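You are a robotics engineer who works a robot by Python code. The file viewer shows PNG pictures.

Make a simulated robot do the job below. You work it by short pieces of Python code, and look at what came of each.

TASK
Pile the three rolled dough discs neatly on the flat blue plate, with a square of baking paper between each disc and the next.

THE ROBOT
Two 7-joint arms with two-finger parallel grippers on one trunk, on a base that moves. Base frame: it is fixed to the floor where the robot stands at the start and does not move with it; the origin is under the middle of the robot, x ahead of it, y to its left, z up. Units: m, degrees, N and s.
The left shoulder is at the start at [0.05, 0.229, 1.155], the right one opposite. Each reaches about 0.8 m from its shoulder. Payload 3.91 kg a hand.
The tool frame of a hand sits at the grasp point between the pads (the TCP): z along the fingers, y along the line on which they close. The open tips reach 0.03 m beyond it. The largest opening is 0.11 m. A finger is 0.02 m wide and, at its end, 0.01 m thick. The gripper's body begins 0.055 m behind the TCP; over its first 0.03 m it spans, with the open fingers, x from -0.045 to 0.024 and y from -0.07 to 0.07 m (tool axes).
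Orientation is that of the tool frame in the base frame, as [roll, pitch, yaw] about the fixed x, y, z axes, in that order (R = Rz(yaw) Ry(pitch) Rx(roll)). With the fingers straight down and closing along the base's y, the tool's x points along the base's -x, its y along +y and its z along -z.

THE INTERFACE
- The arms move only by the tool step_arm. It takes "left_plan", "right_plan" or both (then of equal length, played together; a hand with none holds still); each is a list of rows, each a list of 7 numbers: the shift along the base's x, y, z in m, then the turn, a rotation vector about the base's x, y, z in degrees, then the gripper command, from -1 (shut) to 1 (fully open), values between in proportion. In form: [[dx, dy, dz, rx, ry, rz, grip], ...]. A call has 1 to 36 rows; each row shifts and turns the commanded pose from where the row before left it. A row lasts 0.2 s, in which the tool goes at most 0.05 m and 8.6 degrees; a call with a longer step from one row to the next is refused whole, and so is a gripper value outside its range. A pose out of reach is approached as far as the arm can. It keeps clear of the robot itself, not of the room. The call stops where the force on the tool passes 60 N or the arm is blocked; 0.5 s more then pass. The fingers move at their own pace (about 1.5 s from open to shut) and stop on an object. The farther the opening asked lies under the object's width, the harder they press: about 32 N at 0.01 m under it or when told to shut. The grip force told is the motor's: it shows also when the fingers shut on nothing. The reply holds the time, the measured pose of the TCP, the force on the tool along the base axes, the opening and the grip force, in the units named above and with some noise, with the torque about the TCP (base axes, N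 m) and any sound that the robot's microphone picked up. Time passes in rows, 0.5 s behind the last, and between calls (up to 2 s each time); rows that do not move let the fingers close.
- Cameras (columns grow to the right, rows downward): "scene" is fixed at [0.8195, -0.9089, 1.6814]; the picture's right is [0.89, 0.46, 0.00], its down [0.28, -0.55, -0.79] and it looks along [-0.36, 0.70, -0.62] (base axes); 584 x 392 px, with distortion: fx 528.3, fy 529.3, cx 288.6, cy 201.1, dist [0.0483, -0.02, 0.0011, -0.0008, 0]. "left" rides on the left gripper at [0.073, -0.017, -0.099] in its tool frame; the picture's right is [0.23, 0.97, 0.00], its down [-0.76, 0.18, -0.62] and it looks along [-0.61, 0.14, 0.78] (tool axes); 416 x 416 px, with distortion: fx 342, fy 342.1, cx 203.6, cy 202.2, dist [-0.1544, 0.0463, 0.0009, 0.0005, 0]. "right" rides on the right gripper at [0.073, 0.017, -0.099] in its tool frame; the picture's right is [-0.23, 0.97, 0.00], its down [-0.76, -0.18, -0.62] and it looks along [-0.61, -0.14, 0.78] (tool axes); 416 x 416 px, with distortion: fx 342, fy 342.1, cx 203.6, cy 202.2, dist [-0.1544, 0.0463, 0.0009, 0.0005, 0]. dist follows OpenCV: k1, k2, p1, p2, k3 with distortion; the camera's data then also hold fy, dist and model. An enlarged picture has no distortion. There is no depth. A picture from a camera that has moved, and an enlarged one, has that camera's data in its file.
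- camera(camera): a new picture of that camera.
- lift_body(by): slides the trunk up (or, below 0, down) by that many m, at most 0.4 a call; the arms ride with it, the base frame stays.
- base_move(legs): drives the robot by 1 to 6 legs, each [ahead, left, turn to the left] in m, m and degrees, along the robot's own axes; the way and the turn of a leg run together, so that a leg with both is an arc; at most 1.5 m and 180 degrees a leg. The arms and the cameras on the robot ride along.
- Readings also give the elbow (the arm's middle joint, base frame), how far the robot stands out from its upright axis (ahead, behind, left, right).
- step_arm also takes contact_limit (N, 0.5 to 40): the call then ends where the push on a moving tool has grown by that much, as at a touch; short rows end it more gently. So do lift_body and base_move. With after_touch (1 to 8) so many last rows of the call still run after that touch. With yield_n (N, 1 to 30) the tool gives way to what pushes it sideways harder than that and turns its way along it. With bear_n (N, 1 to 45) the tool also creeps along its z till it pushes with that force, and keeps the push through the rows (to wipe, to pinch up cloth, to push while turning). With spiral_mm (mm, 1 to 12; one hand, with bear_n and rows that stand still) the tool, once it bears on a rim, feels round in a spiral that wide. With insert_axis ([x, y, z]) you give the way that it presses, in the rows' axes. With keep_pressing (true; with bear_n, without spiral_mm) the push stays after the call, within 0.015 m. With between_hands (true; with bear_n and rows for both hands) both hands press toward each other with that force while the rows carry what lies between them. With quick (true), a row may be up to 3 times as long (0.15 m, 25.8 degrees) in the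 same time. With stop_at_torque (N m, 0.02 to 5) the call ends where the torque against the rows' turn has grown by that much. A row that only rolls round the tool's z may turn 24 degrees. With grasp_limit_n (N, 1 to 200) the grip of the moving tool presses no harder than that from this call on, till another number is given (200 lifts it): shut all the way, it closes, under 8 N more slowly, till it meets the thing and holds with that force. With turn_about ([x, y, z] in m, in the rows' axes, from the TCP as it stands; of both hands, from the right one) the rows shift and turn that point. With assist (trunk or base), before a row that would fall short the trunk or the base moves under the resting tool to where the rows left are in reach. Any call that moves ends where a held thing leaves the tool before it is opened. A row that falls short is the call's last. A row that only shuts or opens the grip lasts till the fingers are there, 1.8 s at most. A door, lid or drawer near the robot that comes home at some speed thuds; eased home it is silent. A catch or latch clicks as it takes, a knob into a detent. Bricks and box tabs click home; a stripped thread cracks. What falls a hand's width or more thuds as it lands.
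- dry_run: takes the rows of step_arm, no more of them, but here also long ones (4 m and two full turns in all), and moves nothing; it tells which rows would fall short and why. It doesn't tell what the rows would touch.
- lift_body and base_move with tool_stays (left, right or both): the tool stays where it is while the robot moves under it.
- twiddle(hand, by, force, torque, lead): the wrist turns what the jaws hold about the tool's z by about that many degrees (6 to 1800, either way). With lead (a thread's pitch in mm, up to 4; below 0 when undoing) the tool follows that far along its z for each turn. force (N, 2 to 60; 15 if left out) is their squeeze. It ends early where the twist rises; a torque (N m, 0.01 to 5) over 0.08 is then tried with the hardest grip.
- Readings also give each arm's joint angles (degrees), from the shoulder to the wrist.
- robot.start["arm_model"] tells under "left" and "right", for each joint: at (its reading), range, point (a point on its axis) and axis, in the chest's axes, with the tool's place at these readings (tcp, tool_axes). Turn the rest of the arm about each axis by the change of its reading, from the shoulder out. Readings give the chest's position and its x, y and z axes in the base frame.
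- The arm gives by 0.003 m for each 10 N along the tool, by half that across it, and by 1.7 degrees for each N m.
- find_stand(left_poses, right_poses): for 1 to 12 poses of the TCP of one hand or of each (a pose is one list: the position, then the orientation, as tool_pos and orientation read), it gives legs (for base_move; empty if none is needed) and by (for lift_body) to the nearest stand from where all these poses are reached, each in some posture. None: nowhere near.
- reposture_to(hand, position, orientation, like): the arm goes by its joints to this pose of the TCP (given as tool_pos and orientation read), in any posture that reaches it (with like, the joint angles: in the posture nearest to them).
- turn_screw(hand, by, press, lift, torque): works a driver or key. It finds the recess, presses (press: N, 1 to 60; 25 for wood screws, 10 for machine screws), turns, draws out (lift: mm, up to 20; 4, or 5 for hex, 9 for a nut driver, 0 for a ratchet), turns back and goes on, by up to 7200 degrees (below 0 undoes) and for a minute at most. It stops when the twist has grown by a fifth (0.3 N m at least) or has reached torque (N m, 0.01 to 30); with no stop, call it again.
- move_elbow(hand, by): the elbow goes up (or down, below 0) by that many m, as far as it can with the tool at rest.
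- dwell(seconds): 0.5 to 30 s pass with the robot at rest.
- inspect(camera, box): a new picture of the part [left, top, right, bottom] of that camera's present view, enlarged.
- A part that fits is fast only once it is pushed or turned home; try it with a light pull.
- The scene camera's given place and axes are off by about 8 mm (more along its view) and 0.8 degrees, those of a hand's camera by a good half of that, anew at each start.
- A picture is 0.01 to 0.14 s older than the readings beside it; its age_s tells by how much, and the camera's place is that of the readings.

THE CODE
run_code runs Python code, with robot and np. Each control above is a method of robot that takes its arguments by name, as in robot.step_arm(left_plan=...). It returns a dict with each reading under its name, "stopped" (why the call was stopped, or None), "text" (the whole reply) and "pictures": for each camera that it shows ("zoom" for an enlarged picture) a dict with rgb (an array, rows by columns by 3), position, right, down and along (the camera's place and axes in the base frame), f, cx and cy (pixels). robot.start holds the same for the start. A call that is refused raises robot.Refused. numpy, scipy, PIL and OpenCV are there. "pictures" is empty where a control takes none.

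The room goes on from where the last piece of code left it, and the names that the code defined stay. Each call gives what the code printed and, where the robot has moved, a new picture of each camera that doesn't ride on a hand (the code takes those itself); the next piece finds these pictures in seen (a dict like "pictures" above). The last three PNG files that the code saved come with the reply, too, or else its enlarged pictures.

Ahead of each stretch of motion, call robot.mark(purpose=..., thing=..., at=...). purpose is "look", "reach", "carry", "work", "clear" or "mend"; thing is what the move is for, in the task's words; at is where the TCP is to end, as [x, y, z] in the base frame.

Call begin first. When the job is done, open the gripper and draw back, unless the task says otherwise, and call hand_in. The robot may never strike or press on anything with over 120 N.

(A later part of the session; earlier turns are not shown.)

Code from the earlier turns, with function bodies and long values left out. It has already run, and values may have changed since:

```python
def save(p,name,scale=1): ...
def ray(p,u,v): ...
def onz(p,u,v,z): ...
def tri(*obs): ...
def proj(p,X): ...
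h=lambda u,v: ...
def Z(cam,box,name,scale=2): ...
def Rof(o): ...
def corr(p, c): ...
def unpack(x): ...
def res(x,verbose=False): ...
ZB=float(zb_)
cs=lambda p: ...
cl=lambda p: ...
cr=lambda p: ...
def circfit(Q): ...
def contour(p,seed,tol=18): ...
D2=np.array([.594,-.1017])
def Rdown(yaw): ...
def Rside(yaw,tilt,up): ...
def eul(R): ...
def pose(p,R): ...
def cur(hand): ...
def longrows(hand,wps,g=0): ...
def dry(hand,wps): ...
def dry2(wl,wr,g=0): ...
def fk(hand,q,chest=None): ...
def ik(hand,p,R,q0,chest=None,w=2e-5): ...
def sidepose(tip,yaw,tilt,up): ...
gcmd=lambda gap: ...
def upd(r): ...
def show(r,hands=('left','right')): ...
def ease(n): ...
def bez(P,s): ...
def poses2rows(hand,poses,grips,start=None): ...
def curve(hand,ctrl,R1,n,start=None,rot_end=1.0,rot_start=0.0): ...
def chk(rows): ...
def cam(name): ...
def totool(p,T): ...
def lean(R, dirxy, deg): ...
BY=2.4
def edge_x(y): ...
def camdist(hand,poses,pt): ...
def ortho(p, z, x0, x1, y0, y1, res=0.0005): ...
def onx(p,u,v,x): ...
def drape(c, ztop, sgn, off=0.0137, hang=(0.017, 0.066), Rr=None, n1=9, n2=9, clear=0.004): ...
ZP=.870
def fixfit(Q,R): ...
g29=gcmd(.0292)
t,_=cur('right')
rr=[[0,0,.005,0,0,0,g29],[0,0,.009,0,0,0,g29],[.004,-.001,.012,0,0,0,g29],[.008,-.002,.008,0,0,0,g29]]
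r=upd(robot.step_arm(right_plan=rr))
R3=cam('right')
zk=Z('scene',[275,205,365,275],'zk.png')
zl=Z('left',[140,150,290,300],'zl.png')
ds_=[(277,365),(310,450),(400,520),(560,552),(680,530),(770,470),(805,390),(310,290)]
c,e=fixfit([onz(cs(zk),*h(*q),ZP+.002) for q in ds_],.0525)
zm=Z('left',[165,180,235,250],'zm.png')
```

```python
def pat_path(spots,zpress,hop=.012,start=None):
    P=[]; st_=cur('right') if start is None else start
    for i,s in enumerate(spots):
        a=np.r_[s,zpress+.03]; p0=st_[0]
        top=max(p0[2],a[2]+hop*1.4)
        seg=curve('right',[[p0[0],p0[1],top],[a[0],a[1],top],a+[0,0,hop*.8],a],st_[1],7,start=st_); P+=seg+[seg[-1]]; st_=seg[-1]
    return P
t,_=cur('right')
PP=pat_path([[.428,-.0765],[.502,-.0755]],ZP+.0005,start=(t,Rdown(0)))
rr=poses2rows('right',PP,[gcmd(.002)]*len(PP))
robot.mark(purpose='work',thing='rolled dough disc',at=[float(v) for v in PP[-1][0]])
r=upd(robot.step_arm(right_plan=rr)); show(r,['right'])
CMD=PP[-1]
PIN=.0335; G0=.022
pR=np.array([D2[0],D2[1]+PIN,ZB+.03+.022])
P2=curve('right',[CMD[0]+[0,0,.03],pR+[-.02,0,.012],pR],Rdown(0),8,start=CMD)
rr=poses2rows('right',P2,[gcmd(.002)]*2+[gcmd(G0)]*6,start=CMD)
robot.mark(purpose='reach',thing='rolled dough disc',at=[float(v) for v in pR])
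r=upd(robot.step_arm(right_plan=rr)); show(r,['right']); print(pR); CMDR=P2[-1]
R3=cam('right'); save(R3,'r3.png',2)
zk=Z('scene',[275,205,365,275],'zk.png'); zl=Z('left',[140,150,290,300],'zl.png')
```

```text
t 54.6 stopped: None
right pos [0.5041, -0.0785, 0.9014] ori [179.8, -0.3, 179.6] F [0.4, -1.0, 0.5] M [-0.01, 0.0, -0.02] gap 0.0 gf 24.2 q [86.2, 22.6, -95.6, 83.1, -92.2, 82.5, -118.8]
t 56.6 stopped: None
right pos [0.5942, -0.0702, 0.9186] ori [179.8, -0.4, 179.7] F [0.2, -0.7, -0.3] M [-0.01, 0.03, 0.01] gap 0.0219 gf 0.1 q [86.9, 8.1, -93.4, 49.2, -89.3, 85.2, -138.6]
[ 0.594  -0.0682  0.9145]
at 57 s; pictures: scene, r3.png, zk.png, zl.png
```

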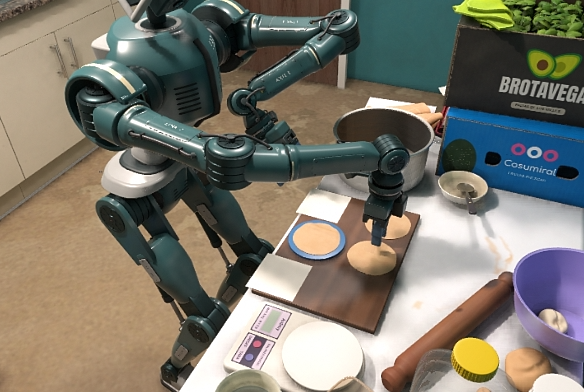

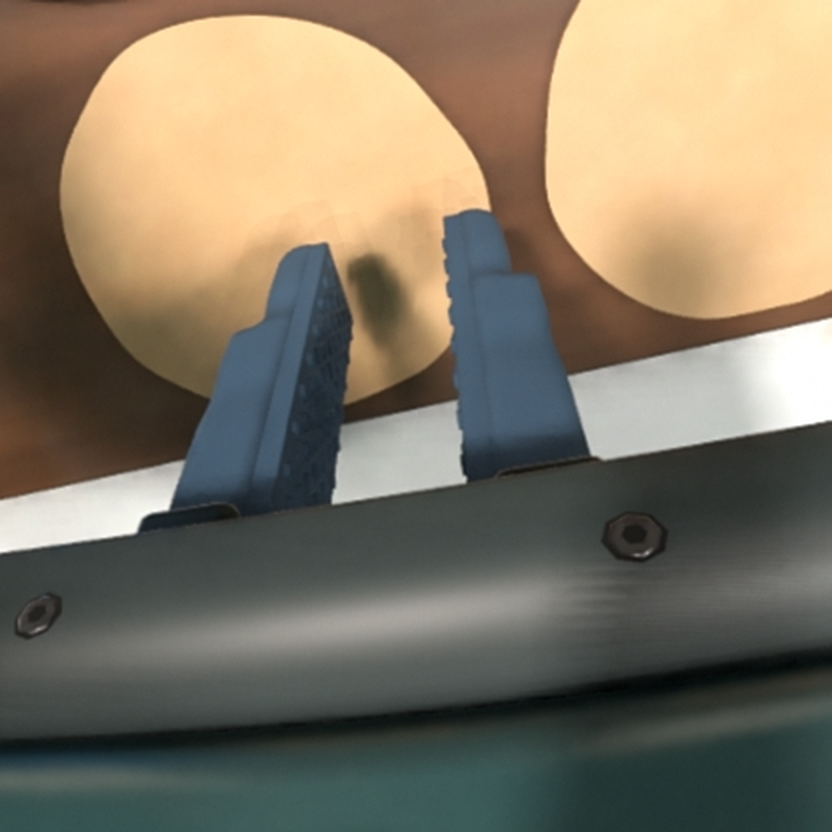

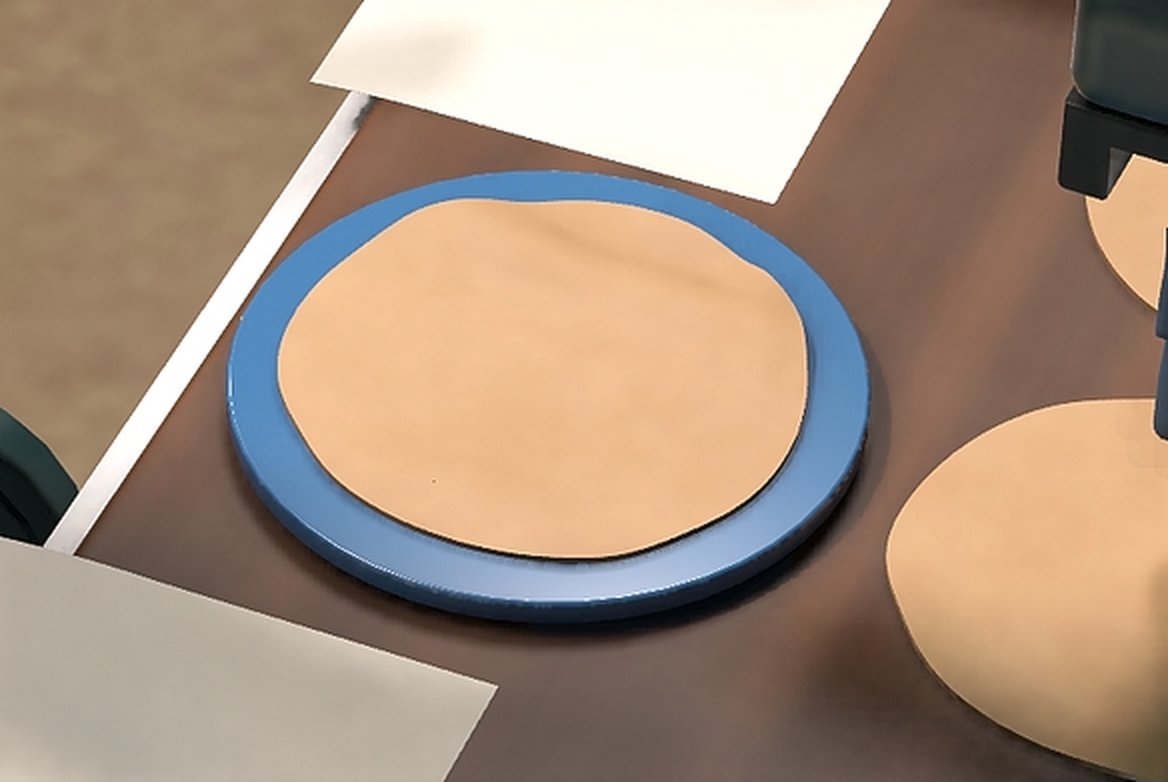

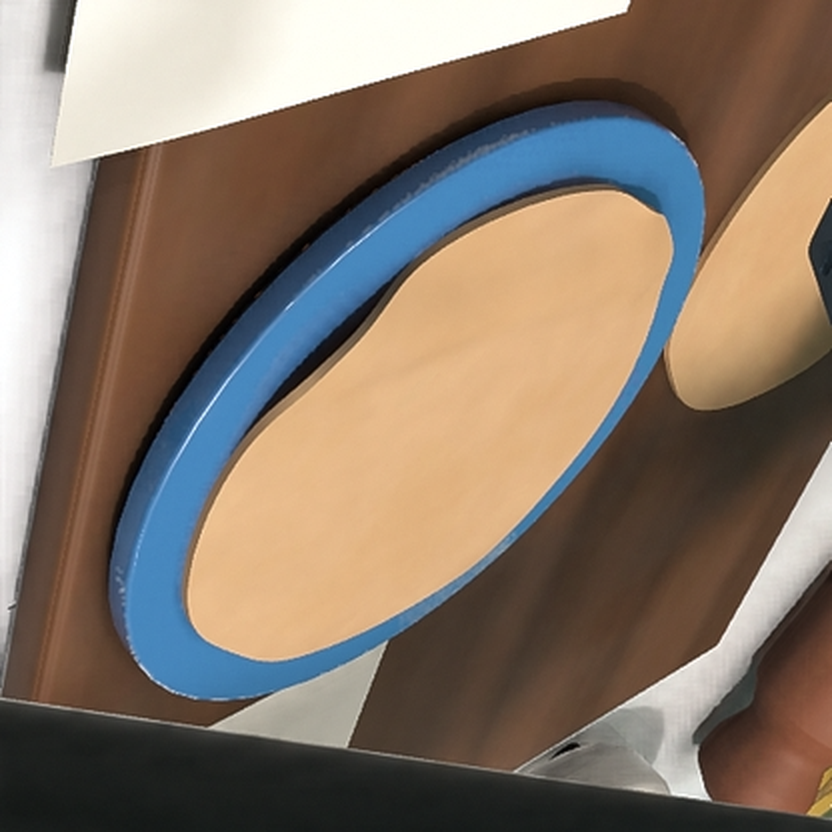

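```python
def Apose(A,yaw,tilt,g):
    R=Rside(yaw,tilt,1); return (np.array(A)+g/2*R[:,1]-.03*R[:,2],R)
GP=.014; TP=15
pre=Apose([.3675,.0163,.8575],BY,TP,GP)
l0,_=cur('left'); n=10
P1=curve('left',[[.325,.018,.89],pre[0]+[-.006,0,0],pre[0]],pre[1],n,rot_end=.9)
rl=poses2rows('left',P1,[gcmd(GP)]*n)+[[0,0,0,0,0,0,gcmd(GP)]]
d=robot.dry_run(left_plan=rl+[[.02,0,.002,0,0,0,gcmd(GP)]])['text']; print(chk(rl),d)
if d.startswith('every'):
    robot.mark(purpose='reach',thing='square of baking paper',at=[float(v) for v in pre[0]+[.019,0,.002]])
    r=upd(robot.step_arm(left_plan=rl)); show(r); print(pre[0],eul(pre[1]))
    L2=cam('left'); save(L2,'l2.png',2)
    zk=Z('scene',[270,175,345,235],'zk.png'); zl=Z('left',[130,70,290,230],'zl.png')
```

```text
(0.0122, 4.98) every row is in reach
t 58.9 stopped: None
left pos [0.3408, 0.0144, 0.8719] ori [104.7, -0.1, 92.1] F [0.3, -0.1, 0.3] M [0.0, 0.0, -0.01] gap 0.0139 gf 0.0 q [92.4, -23.4, -145.3, 120.3, 34.1, -115.3, 75.4]
right pos [0.5941, -0.0704, 0.9183] ori [179.8, -0.3, 179.7] F [-0.4, -0.4, 0.2] M [0.02, 0.01, 0.0] gap 0.0219 gf 0.0 q [86.8, 8.2, -93.5, 49.4, -89.4, 85.0, -138.4]
[0.3404 0.0152 0.872 ] [np.float64(105.00000000000001), np.float64(0.0), np.float64(92.4)]
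at 59 s; pictures: scene, l2.png, zk.png, zl.png
```

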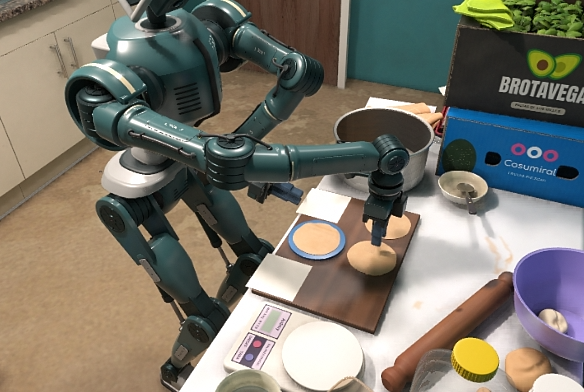

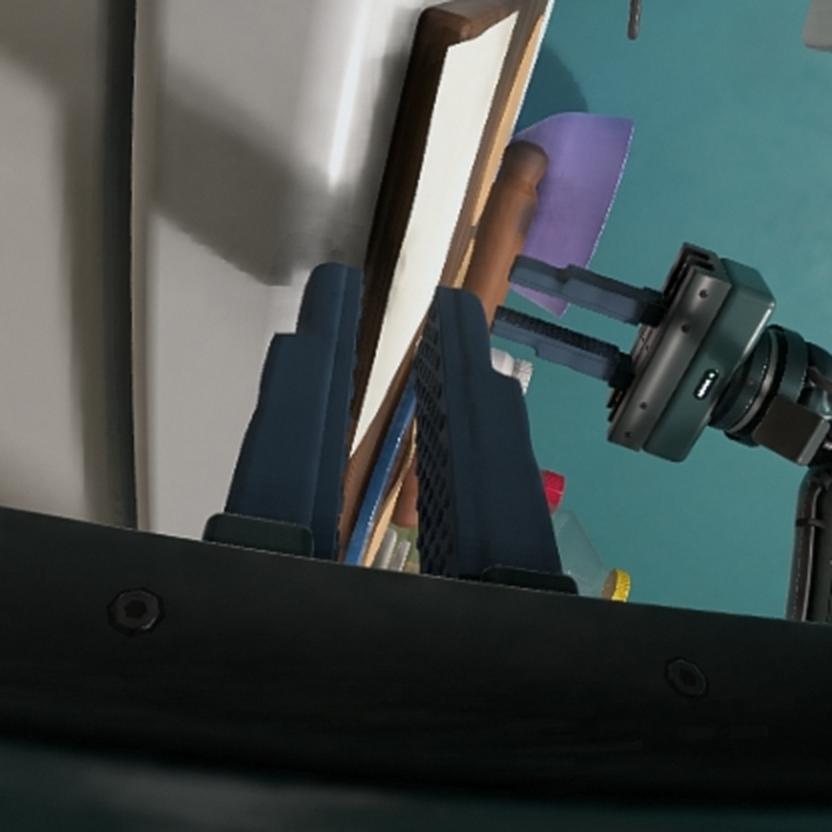

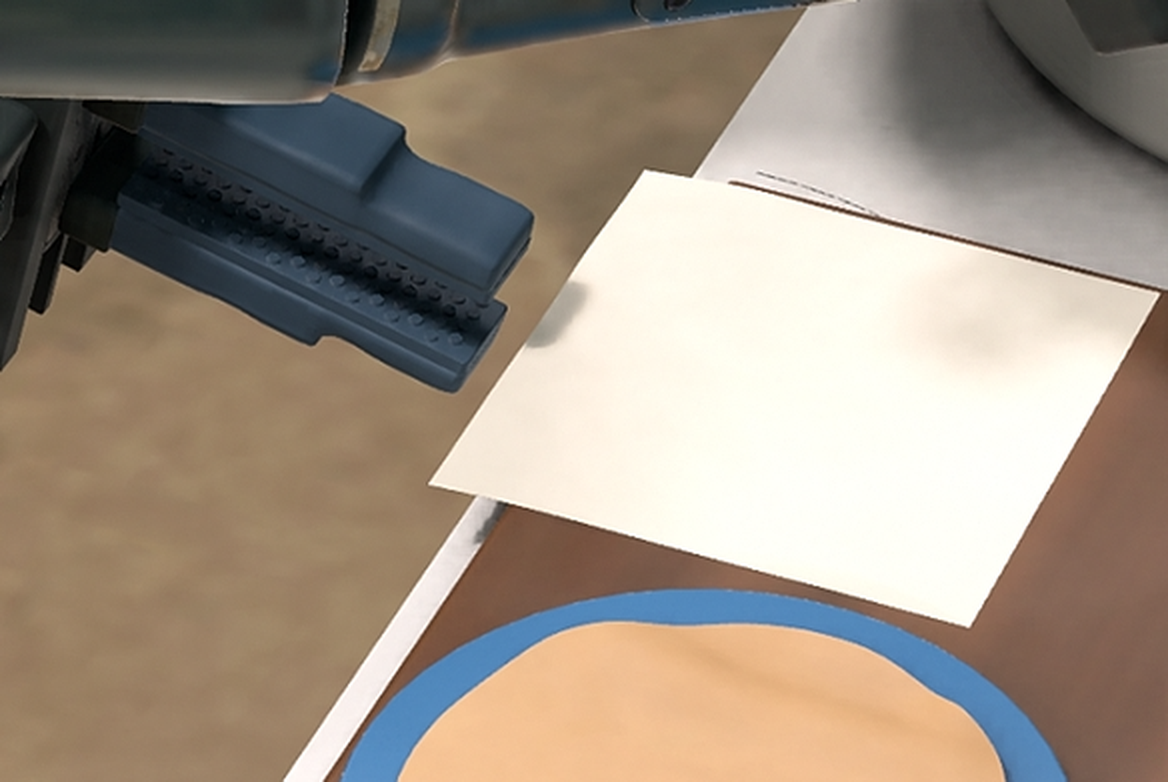

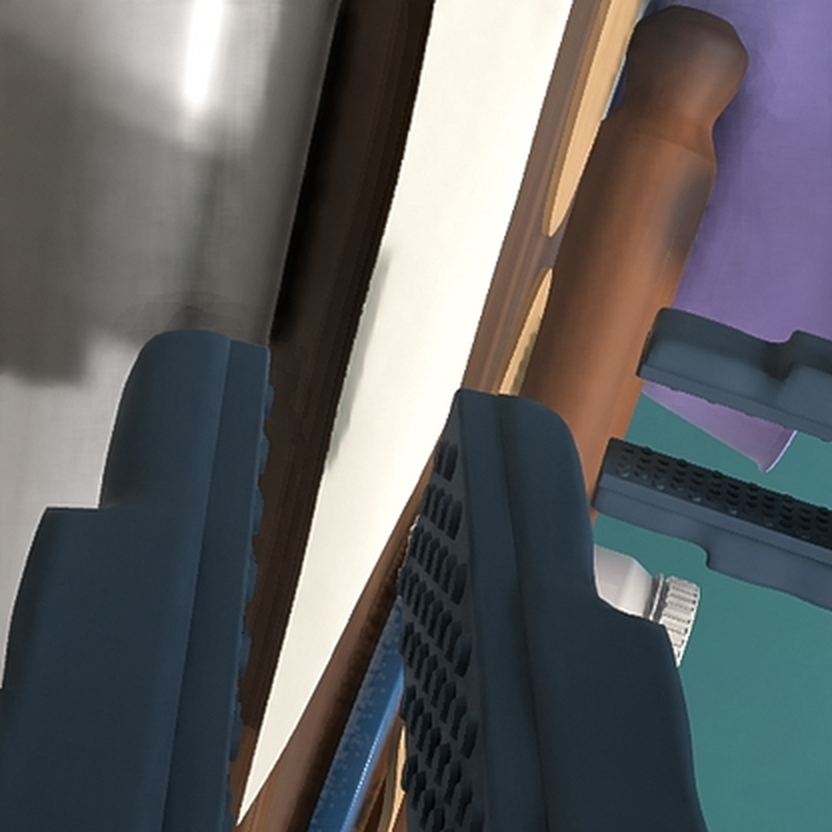

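```python
def online(p,u,v,x0,y0,yaw=BY):
    # meet the upright plane through (x0,y0) that runs along the board's edge
    o,d=ray(p,u,v); n=np.array([np.cos(np.radians(yaw)),np.sin(np.radians(yaw)),0]); return o+d*((np.array([x0,y0,0])-o)@n)/(d@n)
print('paper edge',[online(cl(zl),*h(*q),.3775,.0168) for q in [(433,0),(385,220),(350,370),(328,470),(290,610),(240,822)]])
print('board foot',[online(cl(zl),*h(*q),.3925,.0168) for q in [(340,0),(305,170),(272,338)]])
print('scene paper',[onz(cs(zk),*h(*q),.8625) for q in [(645,170),(429,485),(540,325),(970,627),(1160,292)]])
t,R=cur('left')
for sx in (1,-1):
    A=t+R@[sx*.01,-.00695,.03]; print(A, (proj(cl(zl),A)+.5)*2, (proj(cs(zk),A)+.5)*2)
    A=t+R@[sx*.01,.00695,.03]; print(A, (proj(cl(zl),A)+.5)*2, (proj(cs(zk),A)+.5)*2)
```

```text
paper edge [array([0.376 , 0.0538, 0.8605]), array([0.3767, 0.0357, 0.861 ]), array([0.3773, 0.0215, 0.8612]), array([0.3777, 0.011 , 0.8614]), array([ 0.3784, -0.0054,  0.8612]), array([ 0.3796, -0.0343,  0.8615])]
board foot [array([0.3912, 0.0476, 0.8502]), array([0.3919, 0.0321, 0.8503]), array([0.3926, 0.0147, 0.8506])]
scene paper [array([0.3749, 0.0694, 0.8625]), array([ 0.3792, -0.0344,  0.8625]), array([0.3773, 0.0169, 0.8625]), array([ 0.4833, -0.0284,  0.8625]), array([0.4784, 0.0765, 0.8625])]
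[0.3677 0.0254 0.8576] [[291.1497 357.6055]] [[513.4293 307.2396]]
[0.3712 0.0255 0.871 ] [[453.956  392.4177]] [[530.6979 255.6908]]
[0.3684 0.0054 0.8575] [[246.3231 553.9794]] [[471.0623 367.7555]]
[0.3719 0.0055 0.871 ] [[397.1227 583.5432]] [[488.2067 316.0877]]
at 59 s; pictures: none, as the robot has not moved
```

```python
gp=gcmd(GP)
rl=[[.006,.0005,.0008,0,0,0,gp],[.005,.0005,.0005,0,0,0,gp],[.004,0,.001,0,0,0,gp],[.0045,0,.001,0,0,0,gp]]
t,R=cur('left')
robot.mark(purpose='reach',thing='square of baking paper',at=[float(v) for v in t+np.array(rl)[:,:3].sum(0)])
r=upd(robot.step_arm(left_plan=rl,contact_limit=3)); show(r,['left'])
t,R=cur('left'); print('A',t+R@[0,-.007,.03])
zk=Z('scene',[270,175,345,235],'zk.png'); zl=Z('left',[130,70,290,230],'zl.png')
```

```text
t 60.1 stopped: stopped in row 3 (left hand): the force on the tool changed by as much as was asked; the commanded pose now lies on the row's line, as far along as the tool got
left pos [0.3485, 0.0159, 0.8719] ori [104.9, 0.0, 92.0] F [-0.4, -0.1, 0.5] M [-0.01, 0.02, 0.0] gap 0.0138 gf 0.1 q [92.5, -21.4, -145.0, 119.9, 32.1, -114.4, 73.6]
A [0.3757 0.0168 0.8574]
at 60 s; pictures: scene, zk.png, zl.png
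```

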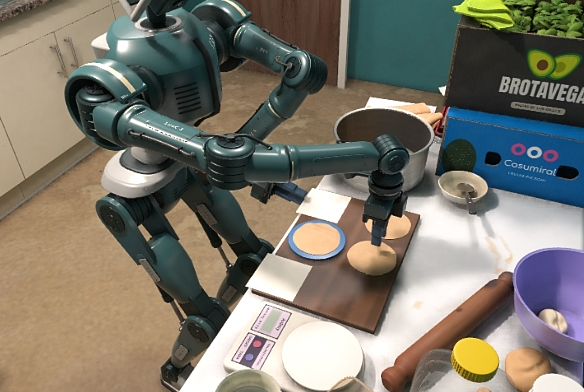

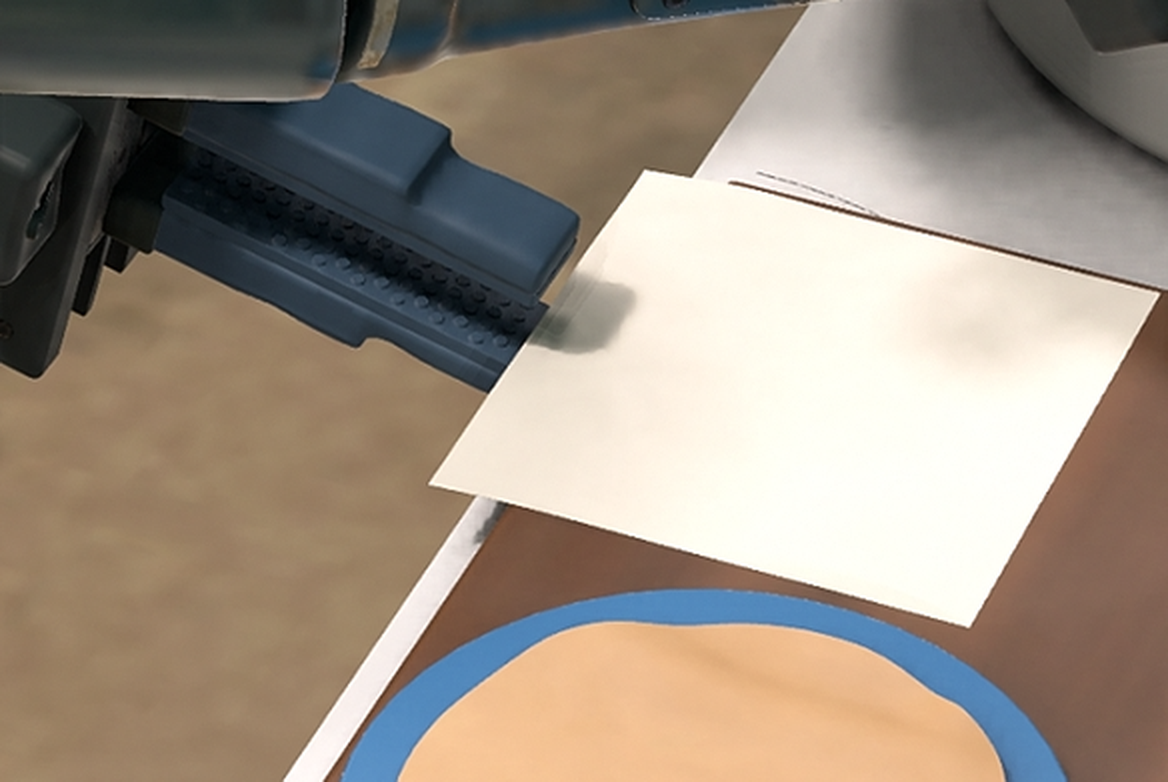

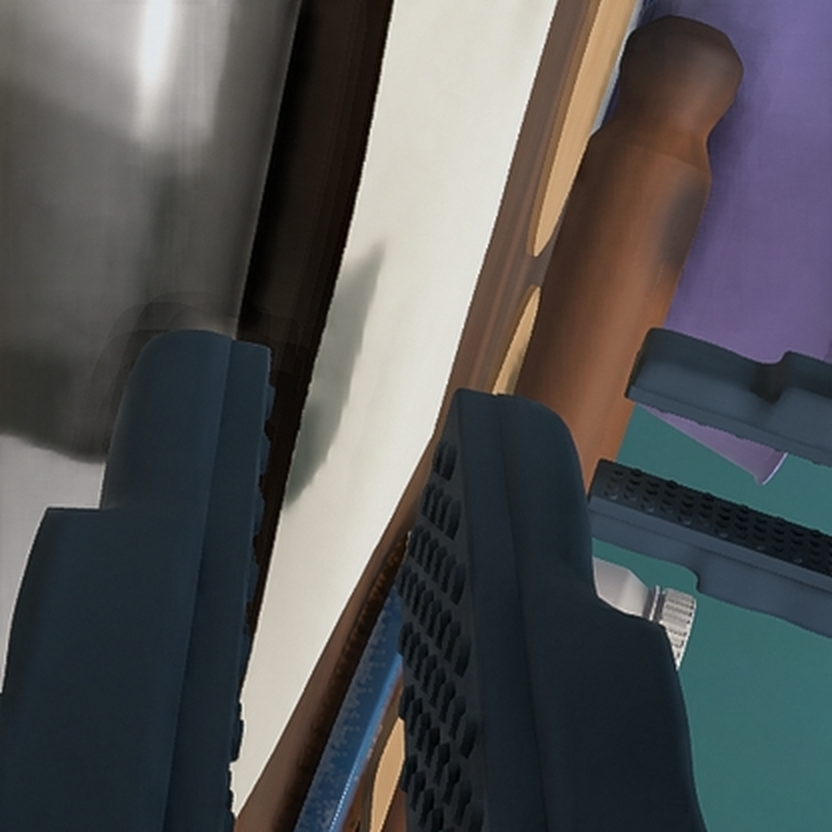

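```python
print('paper edge',[online(cl(zl),*h(*q),.3775,.0168) for q in [(393,0),(345,250),(305,410),(283,510),(255,640)]])
for yaw in (2.4,-4,-10,-16):
    for tilt in (12,8,4):
        print(yaw,tilt,dry('left',[Apose([.376,.0168,.860],yaw,tilt,GP),Apose([.389,.0168,.860],yaw,tilt,GP)])[:120])
```

```text
paper edge [array([0.3759, 0.0558, 0.8592]), array([0.3767, 0.0364, 0.86  ]), array([0.3773, 0.0216, 0.8598]), array([0.3777, 0.0114, 0.86  ]), array([ 0.3783, -0.0031,  0.8602])]
2.4 12 every row is in reach
2.4 8 left hand would fall short: row 1 (row 1: joint 2, 3, 6 at its end (1 is at the shoulder); short by 0.002 m and 5.0 degr
2.4 4 left hand would fall short: row 1, 2 (row 1: joint 2, 3, 6 at its end (1 is at the shoulder); short by 0.003 m and 9.0 d
-4 12 left hand would fall short: row 1 (row 1: joint 3, 6 at its end (1 is at the shoulder); short by 0.002 m and 3.0 degrees
-4 8 left hand would fall short: row 1, 2 (row 1: joint 2, 3, 6 at its end (1 is at the shoulder); short by 0.004 m and 7.0 d
-4 4 left hand would fall short: row 1, 2 (row 1: joint 2, 3, 6 at its end (1 is at the shoulder); short by 0.004 m and 10.0 
-10 12 left hand would fall short: row 1 (row 1: joint 3, 6 at its end (1 is at the shoulder); short by 0.004 m and 6.0 degrees
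-10 8 left hand would fall short: row 1, 2 (row 1: joint 3, 6 at its end (1 is at the shoulder); short by 0.005 m and 11.0 deg
-10 4 left hand would fall short: row 1, 2 (row 1: joint 2, 3, 6 at its end (1 is at the shoulder); short by 0.006 m and 14.0 
-16 12 every row is in reach
-16 8 left hand would fall short: row 1, 2 (row 1: joint 3, 6 at its end (1 is at the shoulder); short by 0.008 m and 14.0 deg
-16 4 left hand would fall short: row 1, 2 (row 1: joint 3, 6 at its end (1 is at the shoulder); short by 0.009 m and 18.0 deg
at 60 s; pictures: scene
```

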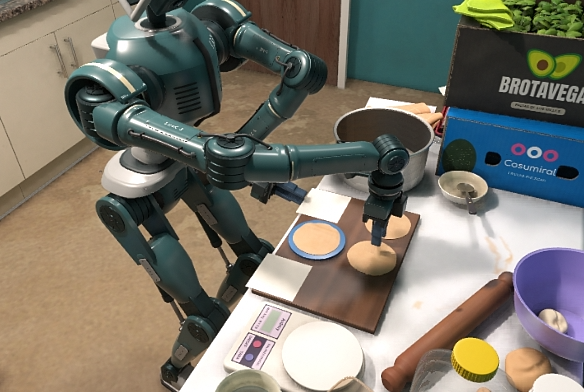

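```python
rl=[[-.0005,0,.0012,0,0,0,gp],[0,0,.0009,0,0,0,gp],[.003,0,0,0,0,0,gp],[.004,0,0,0,0,0,gp],[.004,0,0,0,0,0,gp]]
r=upd(robot.step_arm(left_plan=rl,contact_limit=3)); show(r,['left'])
t,R=cur('left'); print('A',t+R@[0,-.007,.03])
zk=Z('scene',[270,175,345,235],'zk.png'); zl=Z('left',[130,70,290,230],'zl.png')
```

```text
t 61.6 stopped: None
left pos [0.3593, 0.0163, 0.875] ori [104.9, -0.1, 92.0] F [-0.7, -0.1, 0.3] M [0.0, 0.01, -0.01] gap 0.0139 gf 0.1 q [90.6, -16.8, -143.3, 119.1, 26.9, -114.8, 68.2]
A [0.3865 0.0173 0.8605]
at 62 s; pictures: scene, zk.png, zl.png
```

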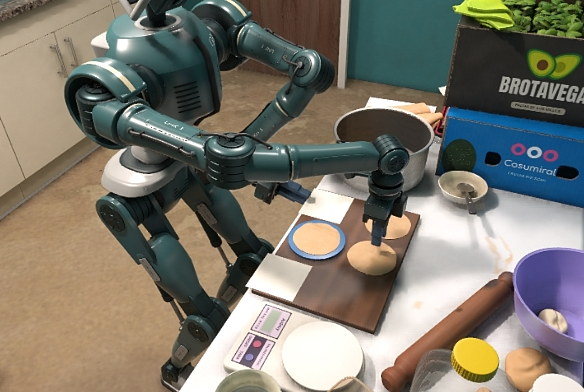

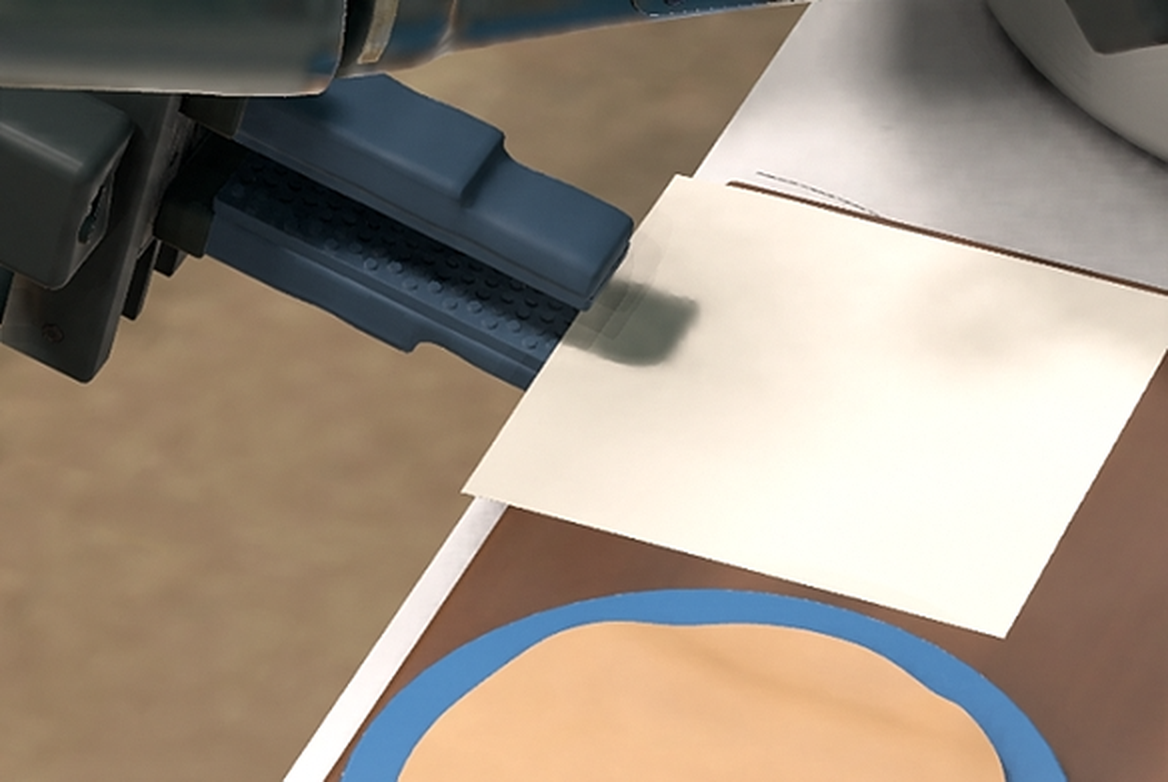

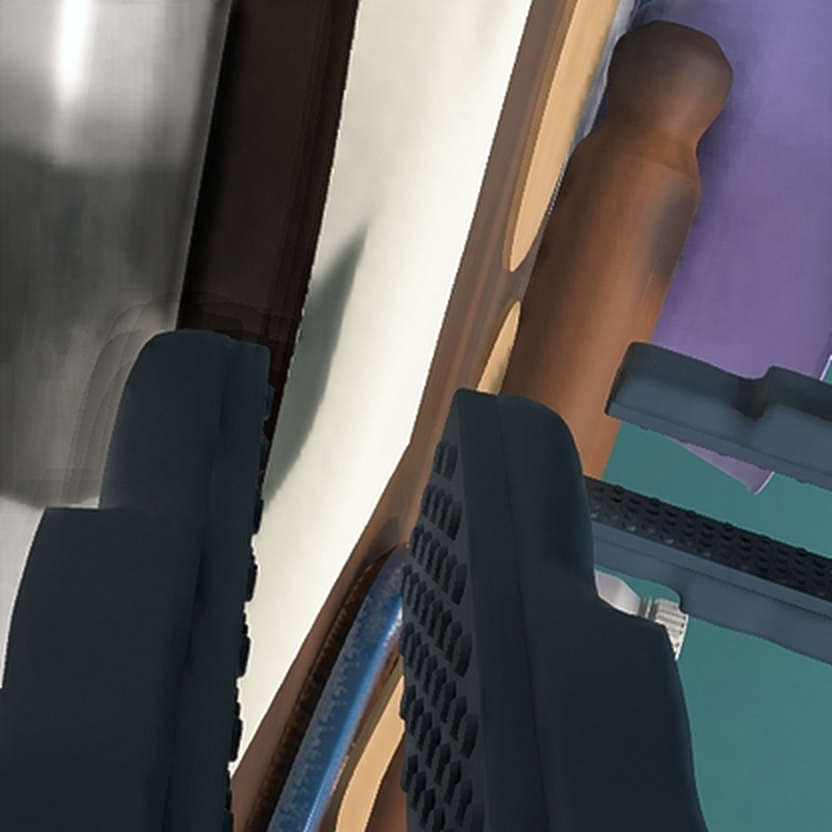

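```python
t,R=cur('left')
robot.mark(purpose='carry',thing='square of baking paper',at=[float(v) for v in t+[0,0,.02]])
rl=[[.0015,0,0,0,0,0,-1],[0,0,0,0,0,0,-1],[-.001,0,.005,0,0,0,-1],[-.002,0,.009,0,0,0,-1],[-.001,0,.006,0,0,0,-1]]
r=upd(robot.step_arm(left_plan=rl)); show(r,['left'])
zk=Z('scene',[270,170,360,240],'zk.png'); zl=Z('left',[130,70,290,230],'zl.png'); L2=cam('left'); save(L2,'l2.png',2)
```

```text
t 63.0 stopped: None
left pos [0.3558, 0.0162, 0.8958] ori [104.9, 0.0, 92.0] F [-0.5, 0.8, 0.3] M [0.0, 0.03, 0.03] gap 0.0013 gf 31.5 q [94.0, -16.6, -140.7, 122.3, 29.2, -115.5, 68.0]
at 63 s; pictures: scene, zk.png, zl.png, l2.png
```

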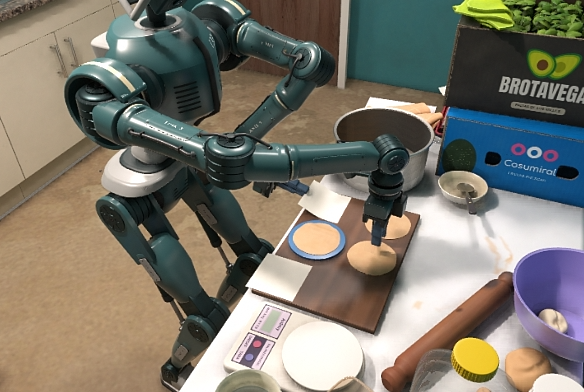

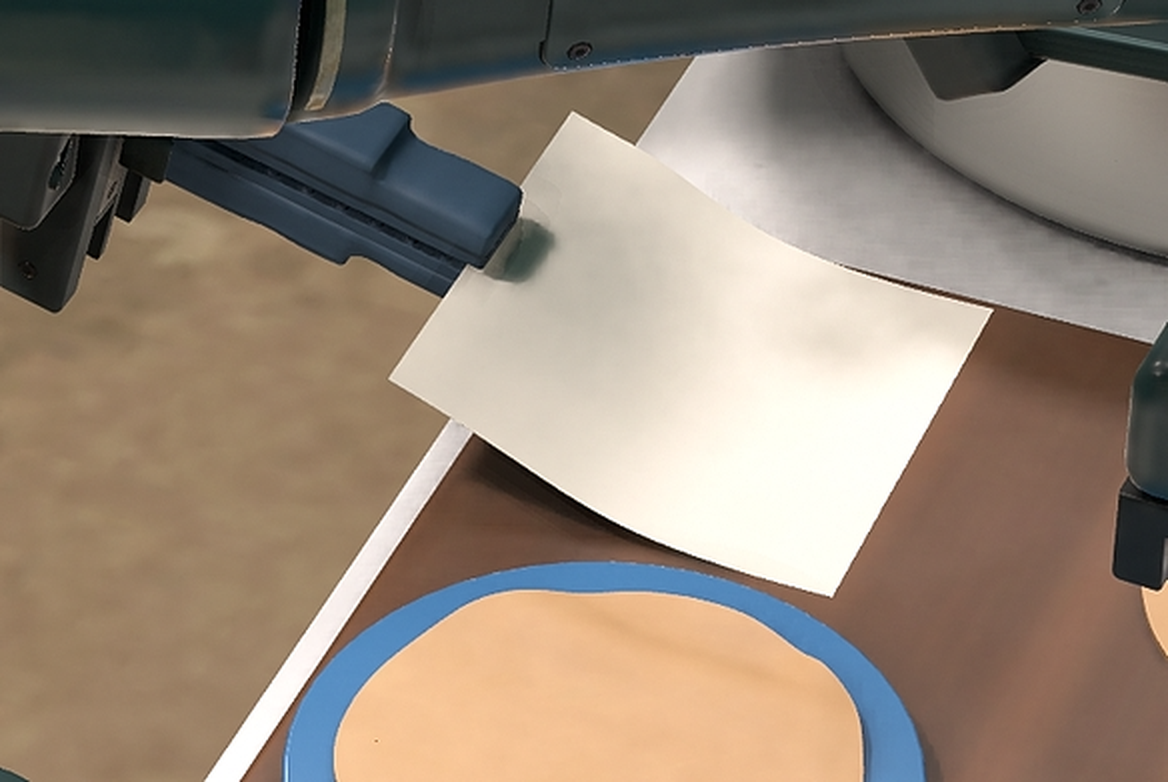

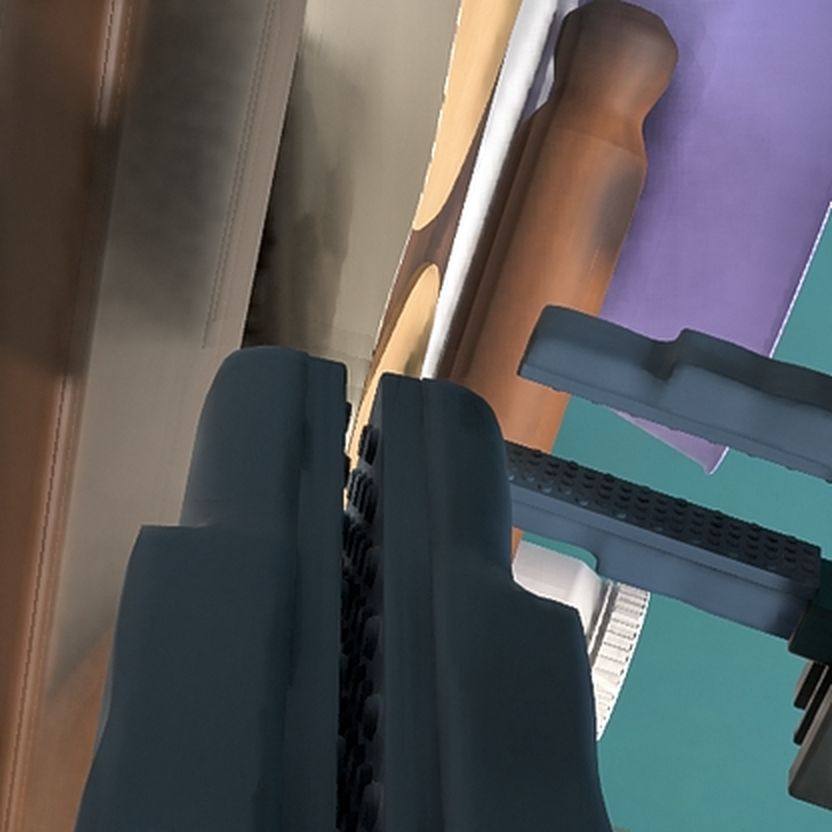

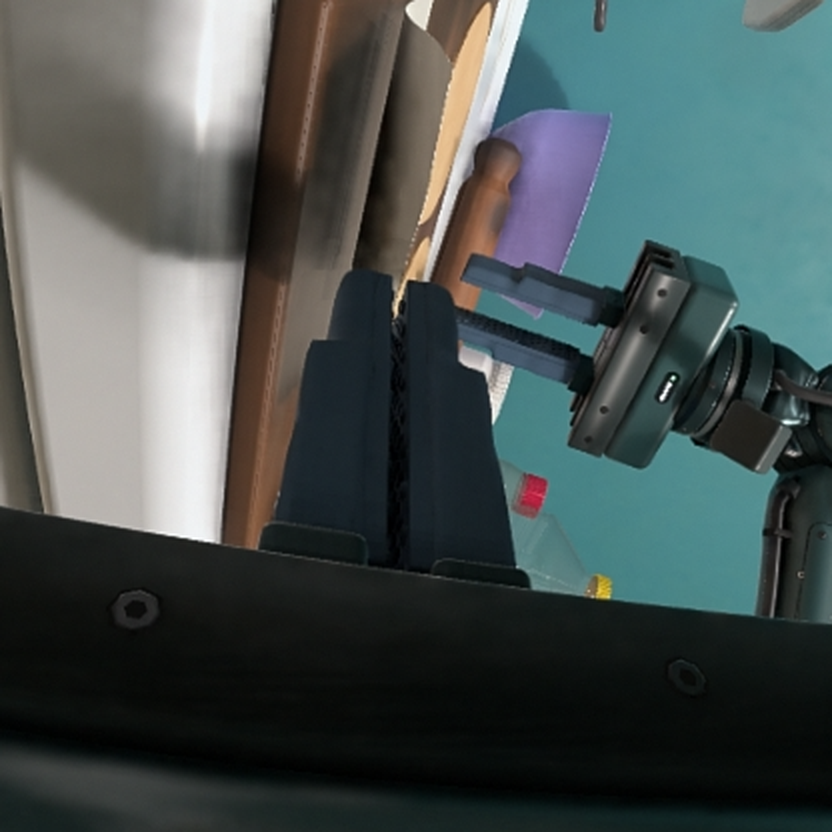

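```python
l0,_=cur('left'); tgt=sidepose([.41,.008,.962],BY,25,1)
n=9
P1=curve('left',[l0+[.008,0,.045],tgt[0]],tgt[1],n)
rl=poses2rows('left',P1,[-1]*n)+[[0,0,0,0,0,0,-1]]
d=robot.dry_run(left_plan=rl)['text']; print(chk(rl),d)
if d.startswith('every'):
    robot.mark(purpose='carry',thing='square of baking paper',at=[.39,-.107,.897])
    r=upd(robot.step_arm(left_plan=rl)); show(r,['left']); print(tgt[0])
    L2=cam('left'); save(L2,'l2.png',2)
    zk=Z('scene',[280,145,385,235],'zk.png')
```

```text
(0.0119, 1.44) every row is in reach
t 65.2 stopped: None
left pos [0.3834, 0.0053, 0.9754] ori [115.1, -0.2, 92.6] F [0.1, 0.2, 0.3] M [0.0, -0.02, 0.0] gap 0.0013 gf 31.6 q [109.7, -4.6, -123.8, 129.0, 40.7, -101.6, 54.2]
[0.3828 0.0069 0.9747]
at 65 s; pictures: scene, l2.png, zk.png
```

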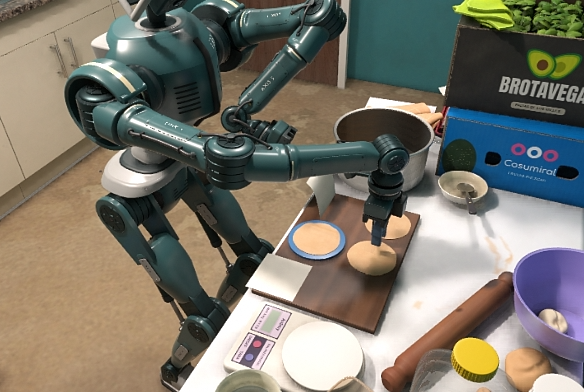

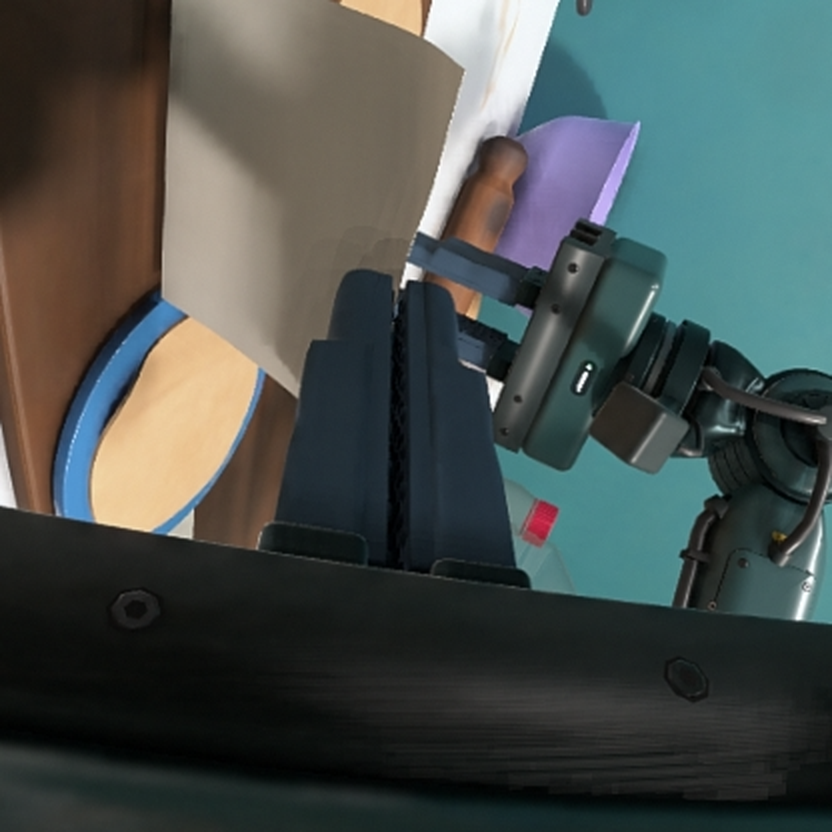

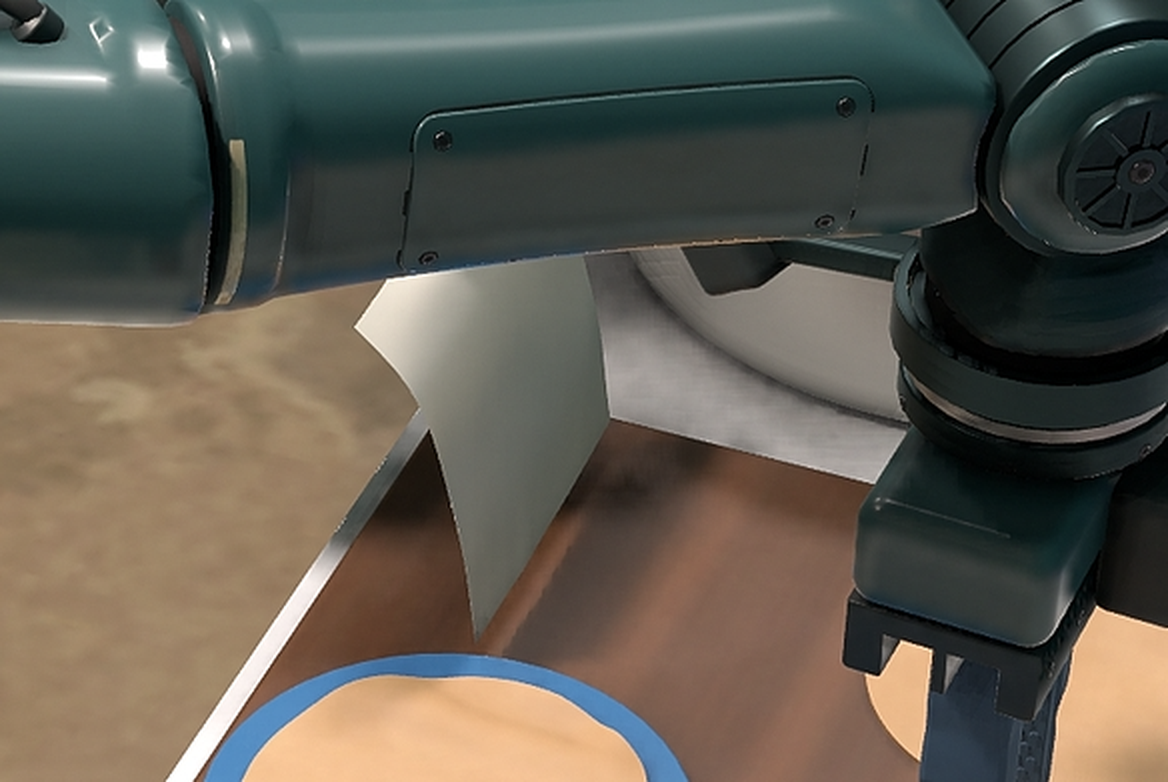

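```python
t,R=cur('left'); tip=t+.03*R[:,2]; print('tip',tip)
X,e=tri((cs(zk),*h(476,641)),(cl(L2),*h(162,297))); print('low right corner',X,e,X-tip)
for q in [(355,327),(410,390),(435,445),(455,520),(476,641)]:
    o,d=ray(cs(zk),*h(*q)); n=R[:,0]; s=((tip-.0525*n-o)@n)/(d@n); print(q,o+s*d-tip)
o,d=ray(cs(zk),*h(610,420)); s=((tip+.0525*n-o)@n)/(d@n); print('low left',o+s*d-tip)
o,d=ray(cl(L2),*h(464,70)); s=((tip+.0525*n-o)@n)/(d@n); print('top left',o+s*d-tip)
```

```text
tip [0.4105 0.0066 0.9627]
low right corner [ 0.4458 -0.0402  0.8713] [0.0006, 0.0006] [ 0.0353 -0.0467 -0.0914]
(355, 327) [ 0.0011 -0.0525  0.0051]
(410, 390) [ 0.0164 -0.0518 -0.0106]
(435, 445) [ 0.0235 -0.0514 -0.0263]
(455, 520) [ 0.0295 -0.051  -0.0492]
(476, 641) [ 0.0363 -0.0506 -0.0884]
low left [ 0.0309  0.0543 -0.0889]
top left [ 0.0076  0.0529 -0.0019]
at 65 s; pictures: none, as the robot has not moved
```

```python
from scipy.optimize import minimize
def strip(L,Lb,th0,hgt=None,N=20,x0=None):
    ds=L/N
    def xy(th): return np.cumsum(np.cos(th))*ds,-np.cumsum(np.sin(th))*ds
    def E(th):
        k=np.diff(np.r_[th0,th]); k2=k**2; k2[0]*=2; x,z=xy(th); zm=z+np.sin(th)*ds/2
        return (.5*Lb**3*k2.sum()/ds+zm.sum()*ds)/L**2
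    cons=[] if hgt is None else [{'type':'ineq','fun':lambda th:(xy(th)[1]+hgt)/L}]
    s=minimize(E,np.full(N,th0) if x0 is None else x0,constraints=cons,method='SLSQP',options={'maxiter':400,'ftol':1e-12}); x,z=xy(s.x); return x,z,s.x
for Lb in (.03,.035,.04,.045):
    for a in (25,40): 
        x,z,_=strip(.102,Lb,np.radians(a)); print(Lb,a,round(x[-1],4),round(z[-1],4),round(x[5],4),round(z[5],4))
x0=None; NAT=[]
for hh in (.09,.085,.075,.06,.045,.03,.02,.012):
    x,z,x0=strip(.102,.036,np.radians(32),hh,x0=x0); NAT.append((hh,x[-1])); print(hh,round(x[-1],4))
```

```text
0.03 25 0.0218 -0.0964 0.0155 -0.0253
0.03 40 0.0171 -0.0987 0.0122 -0.0275
0.035 25 0.0296 -0.0943 0.0178 -0.024
0.035 40 0.0231 -0.0974 0.0141 -0.0267
0.04 25 0.038 -0.0915 0.0197 -0.0227
0.04 40 0.0297 -0.0958 0.0157 -0.0259
0.045 25 0.0465 -0.0881 0.0212 -0.0214
0.045 40 0.0364 -0.0937 0.017 -0.0251
0.09 0.0454
0.085 0.0551
0.075 0.0681
0.06 0.0802
0.045 0.0876
0.03 0.0942
0.02 0.0977
0.012 0.0998
at 65 s; pictures: none, as the robot has not moved
```

```python
def paper_path(c,zs,yaw,tilt,reach=.102,lat=0.,n1=9,hend=.0125,hang=.034,first=None):
    f=np.array([np.cos(np.radians(BY)),np.sin(np.radians(BY)),0]); l=np.array([-f[1],f[0],0])
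    e=np.r_[c,zs]+f*.0525+l*lat
    k=reach/.102
    H=[(.100,hang-.003),(.092,hang+.003),(.084,.052),(.074,.066),(.062,.077),(.049,.085),(.036,.0915),(.025,.096),(.017,.099),(hend,.1003)]
    W=[sidepose(e-f*o*k+[0,0,max(hh*k,hend) if hh>hend else hh],yaw,tilt,1) for hh,o in H]
    l0,_=cur('left')
    P1=curve('left',[l0+([.005,-.01,.022] if first is None else first),W[0][0]+[.004,0,.012],W[0][0]],W[0][1],n1)
    return P1+W[1:]
CP=np.array([.4656,-.1056])
PP=paper_path(CP,.872,BY,25)
rl=poses2rows('left',PP,[-1]*len(PP))+[[0,0,0,0,0,0,-1]]
d=robot.dry_run(left_plan=rl+[[-.03,0,.005,0,0,0,-1]])['text']; print(chk(rl),d)
if d.startswith('every'):
    robot.mark(purpose='carry',thing='square of baking paper',at=[float(v) for v in PP[-1][0]])
    r=upd(robot.step_arm(left_plan=rl)); show(r,['left']); print(PP[-1][0])
    L2=cam('left'); save(L2,'l2.png',2)
    zk=Z('scene',[275,205,365,275],'zk.png')
```

```text
(0.0277, 0.04) every row is in reach
t 69.4 stopped: None
left pos [0.3916, -0.1064, 0.8957] ori [115.0, -0.2, 92.6] F [0.0, 0.1, 0.2] M [-0.02, -0.06, 0.0] gap 0.0013 gf 32.3 q [86.8, -18.3, -122.3, 100.0, 30.2, -103.5, 42.6]
[ 0.3907 -0.1087  0.8972]
at 69 s; pictures: scene, l2.png, zk.png
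```

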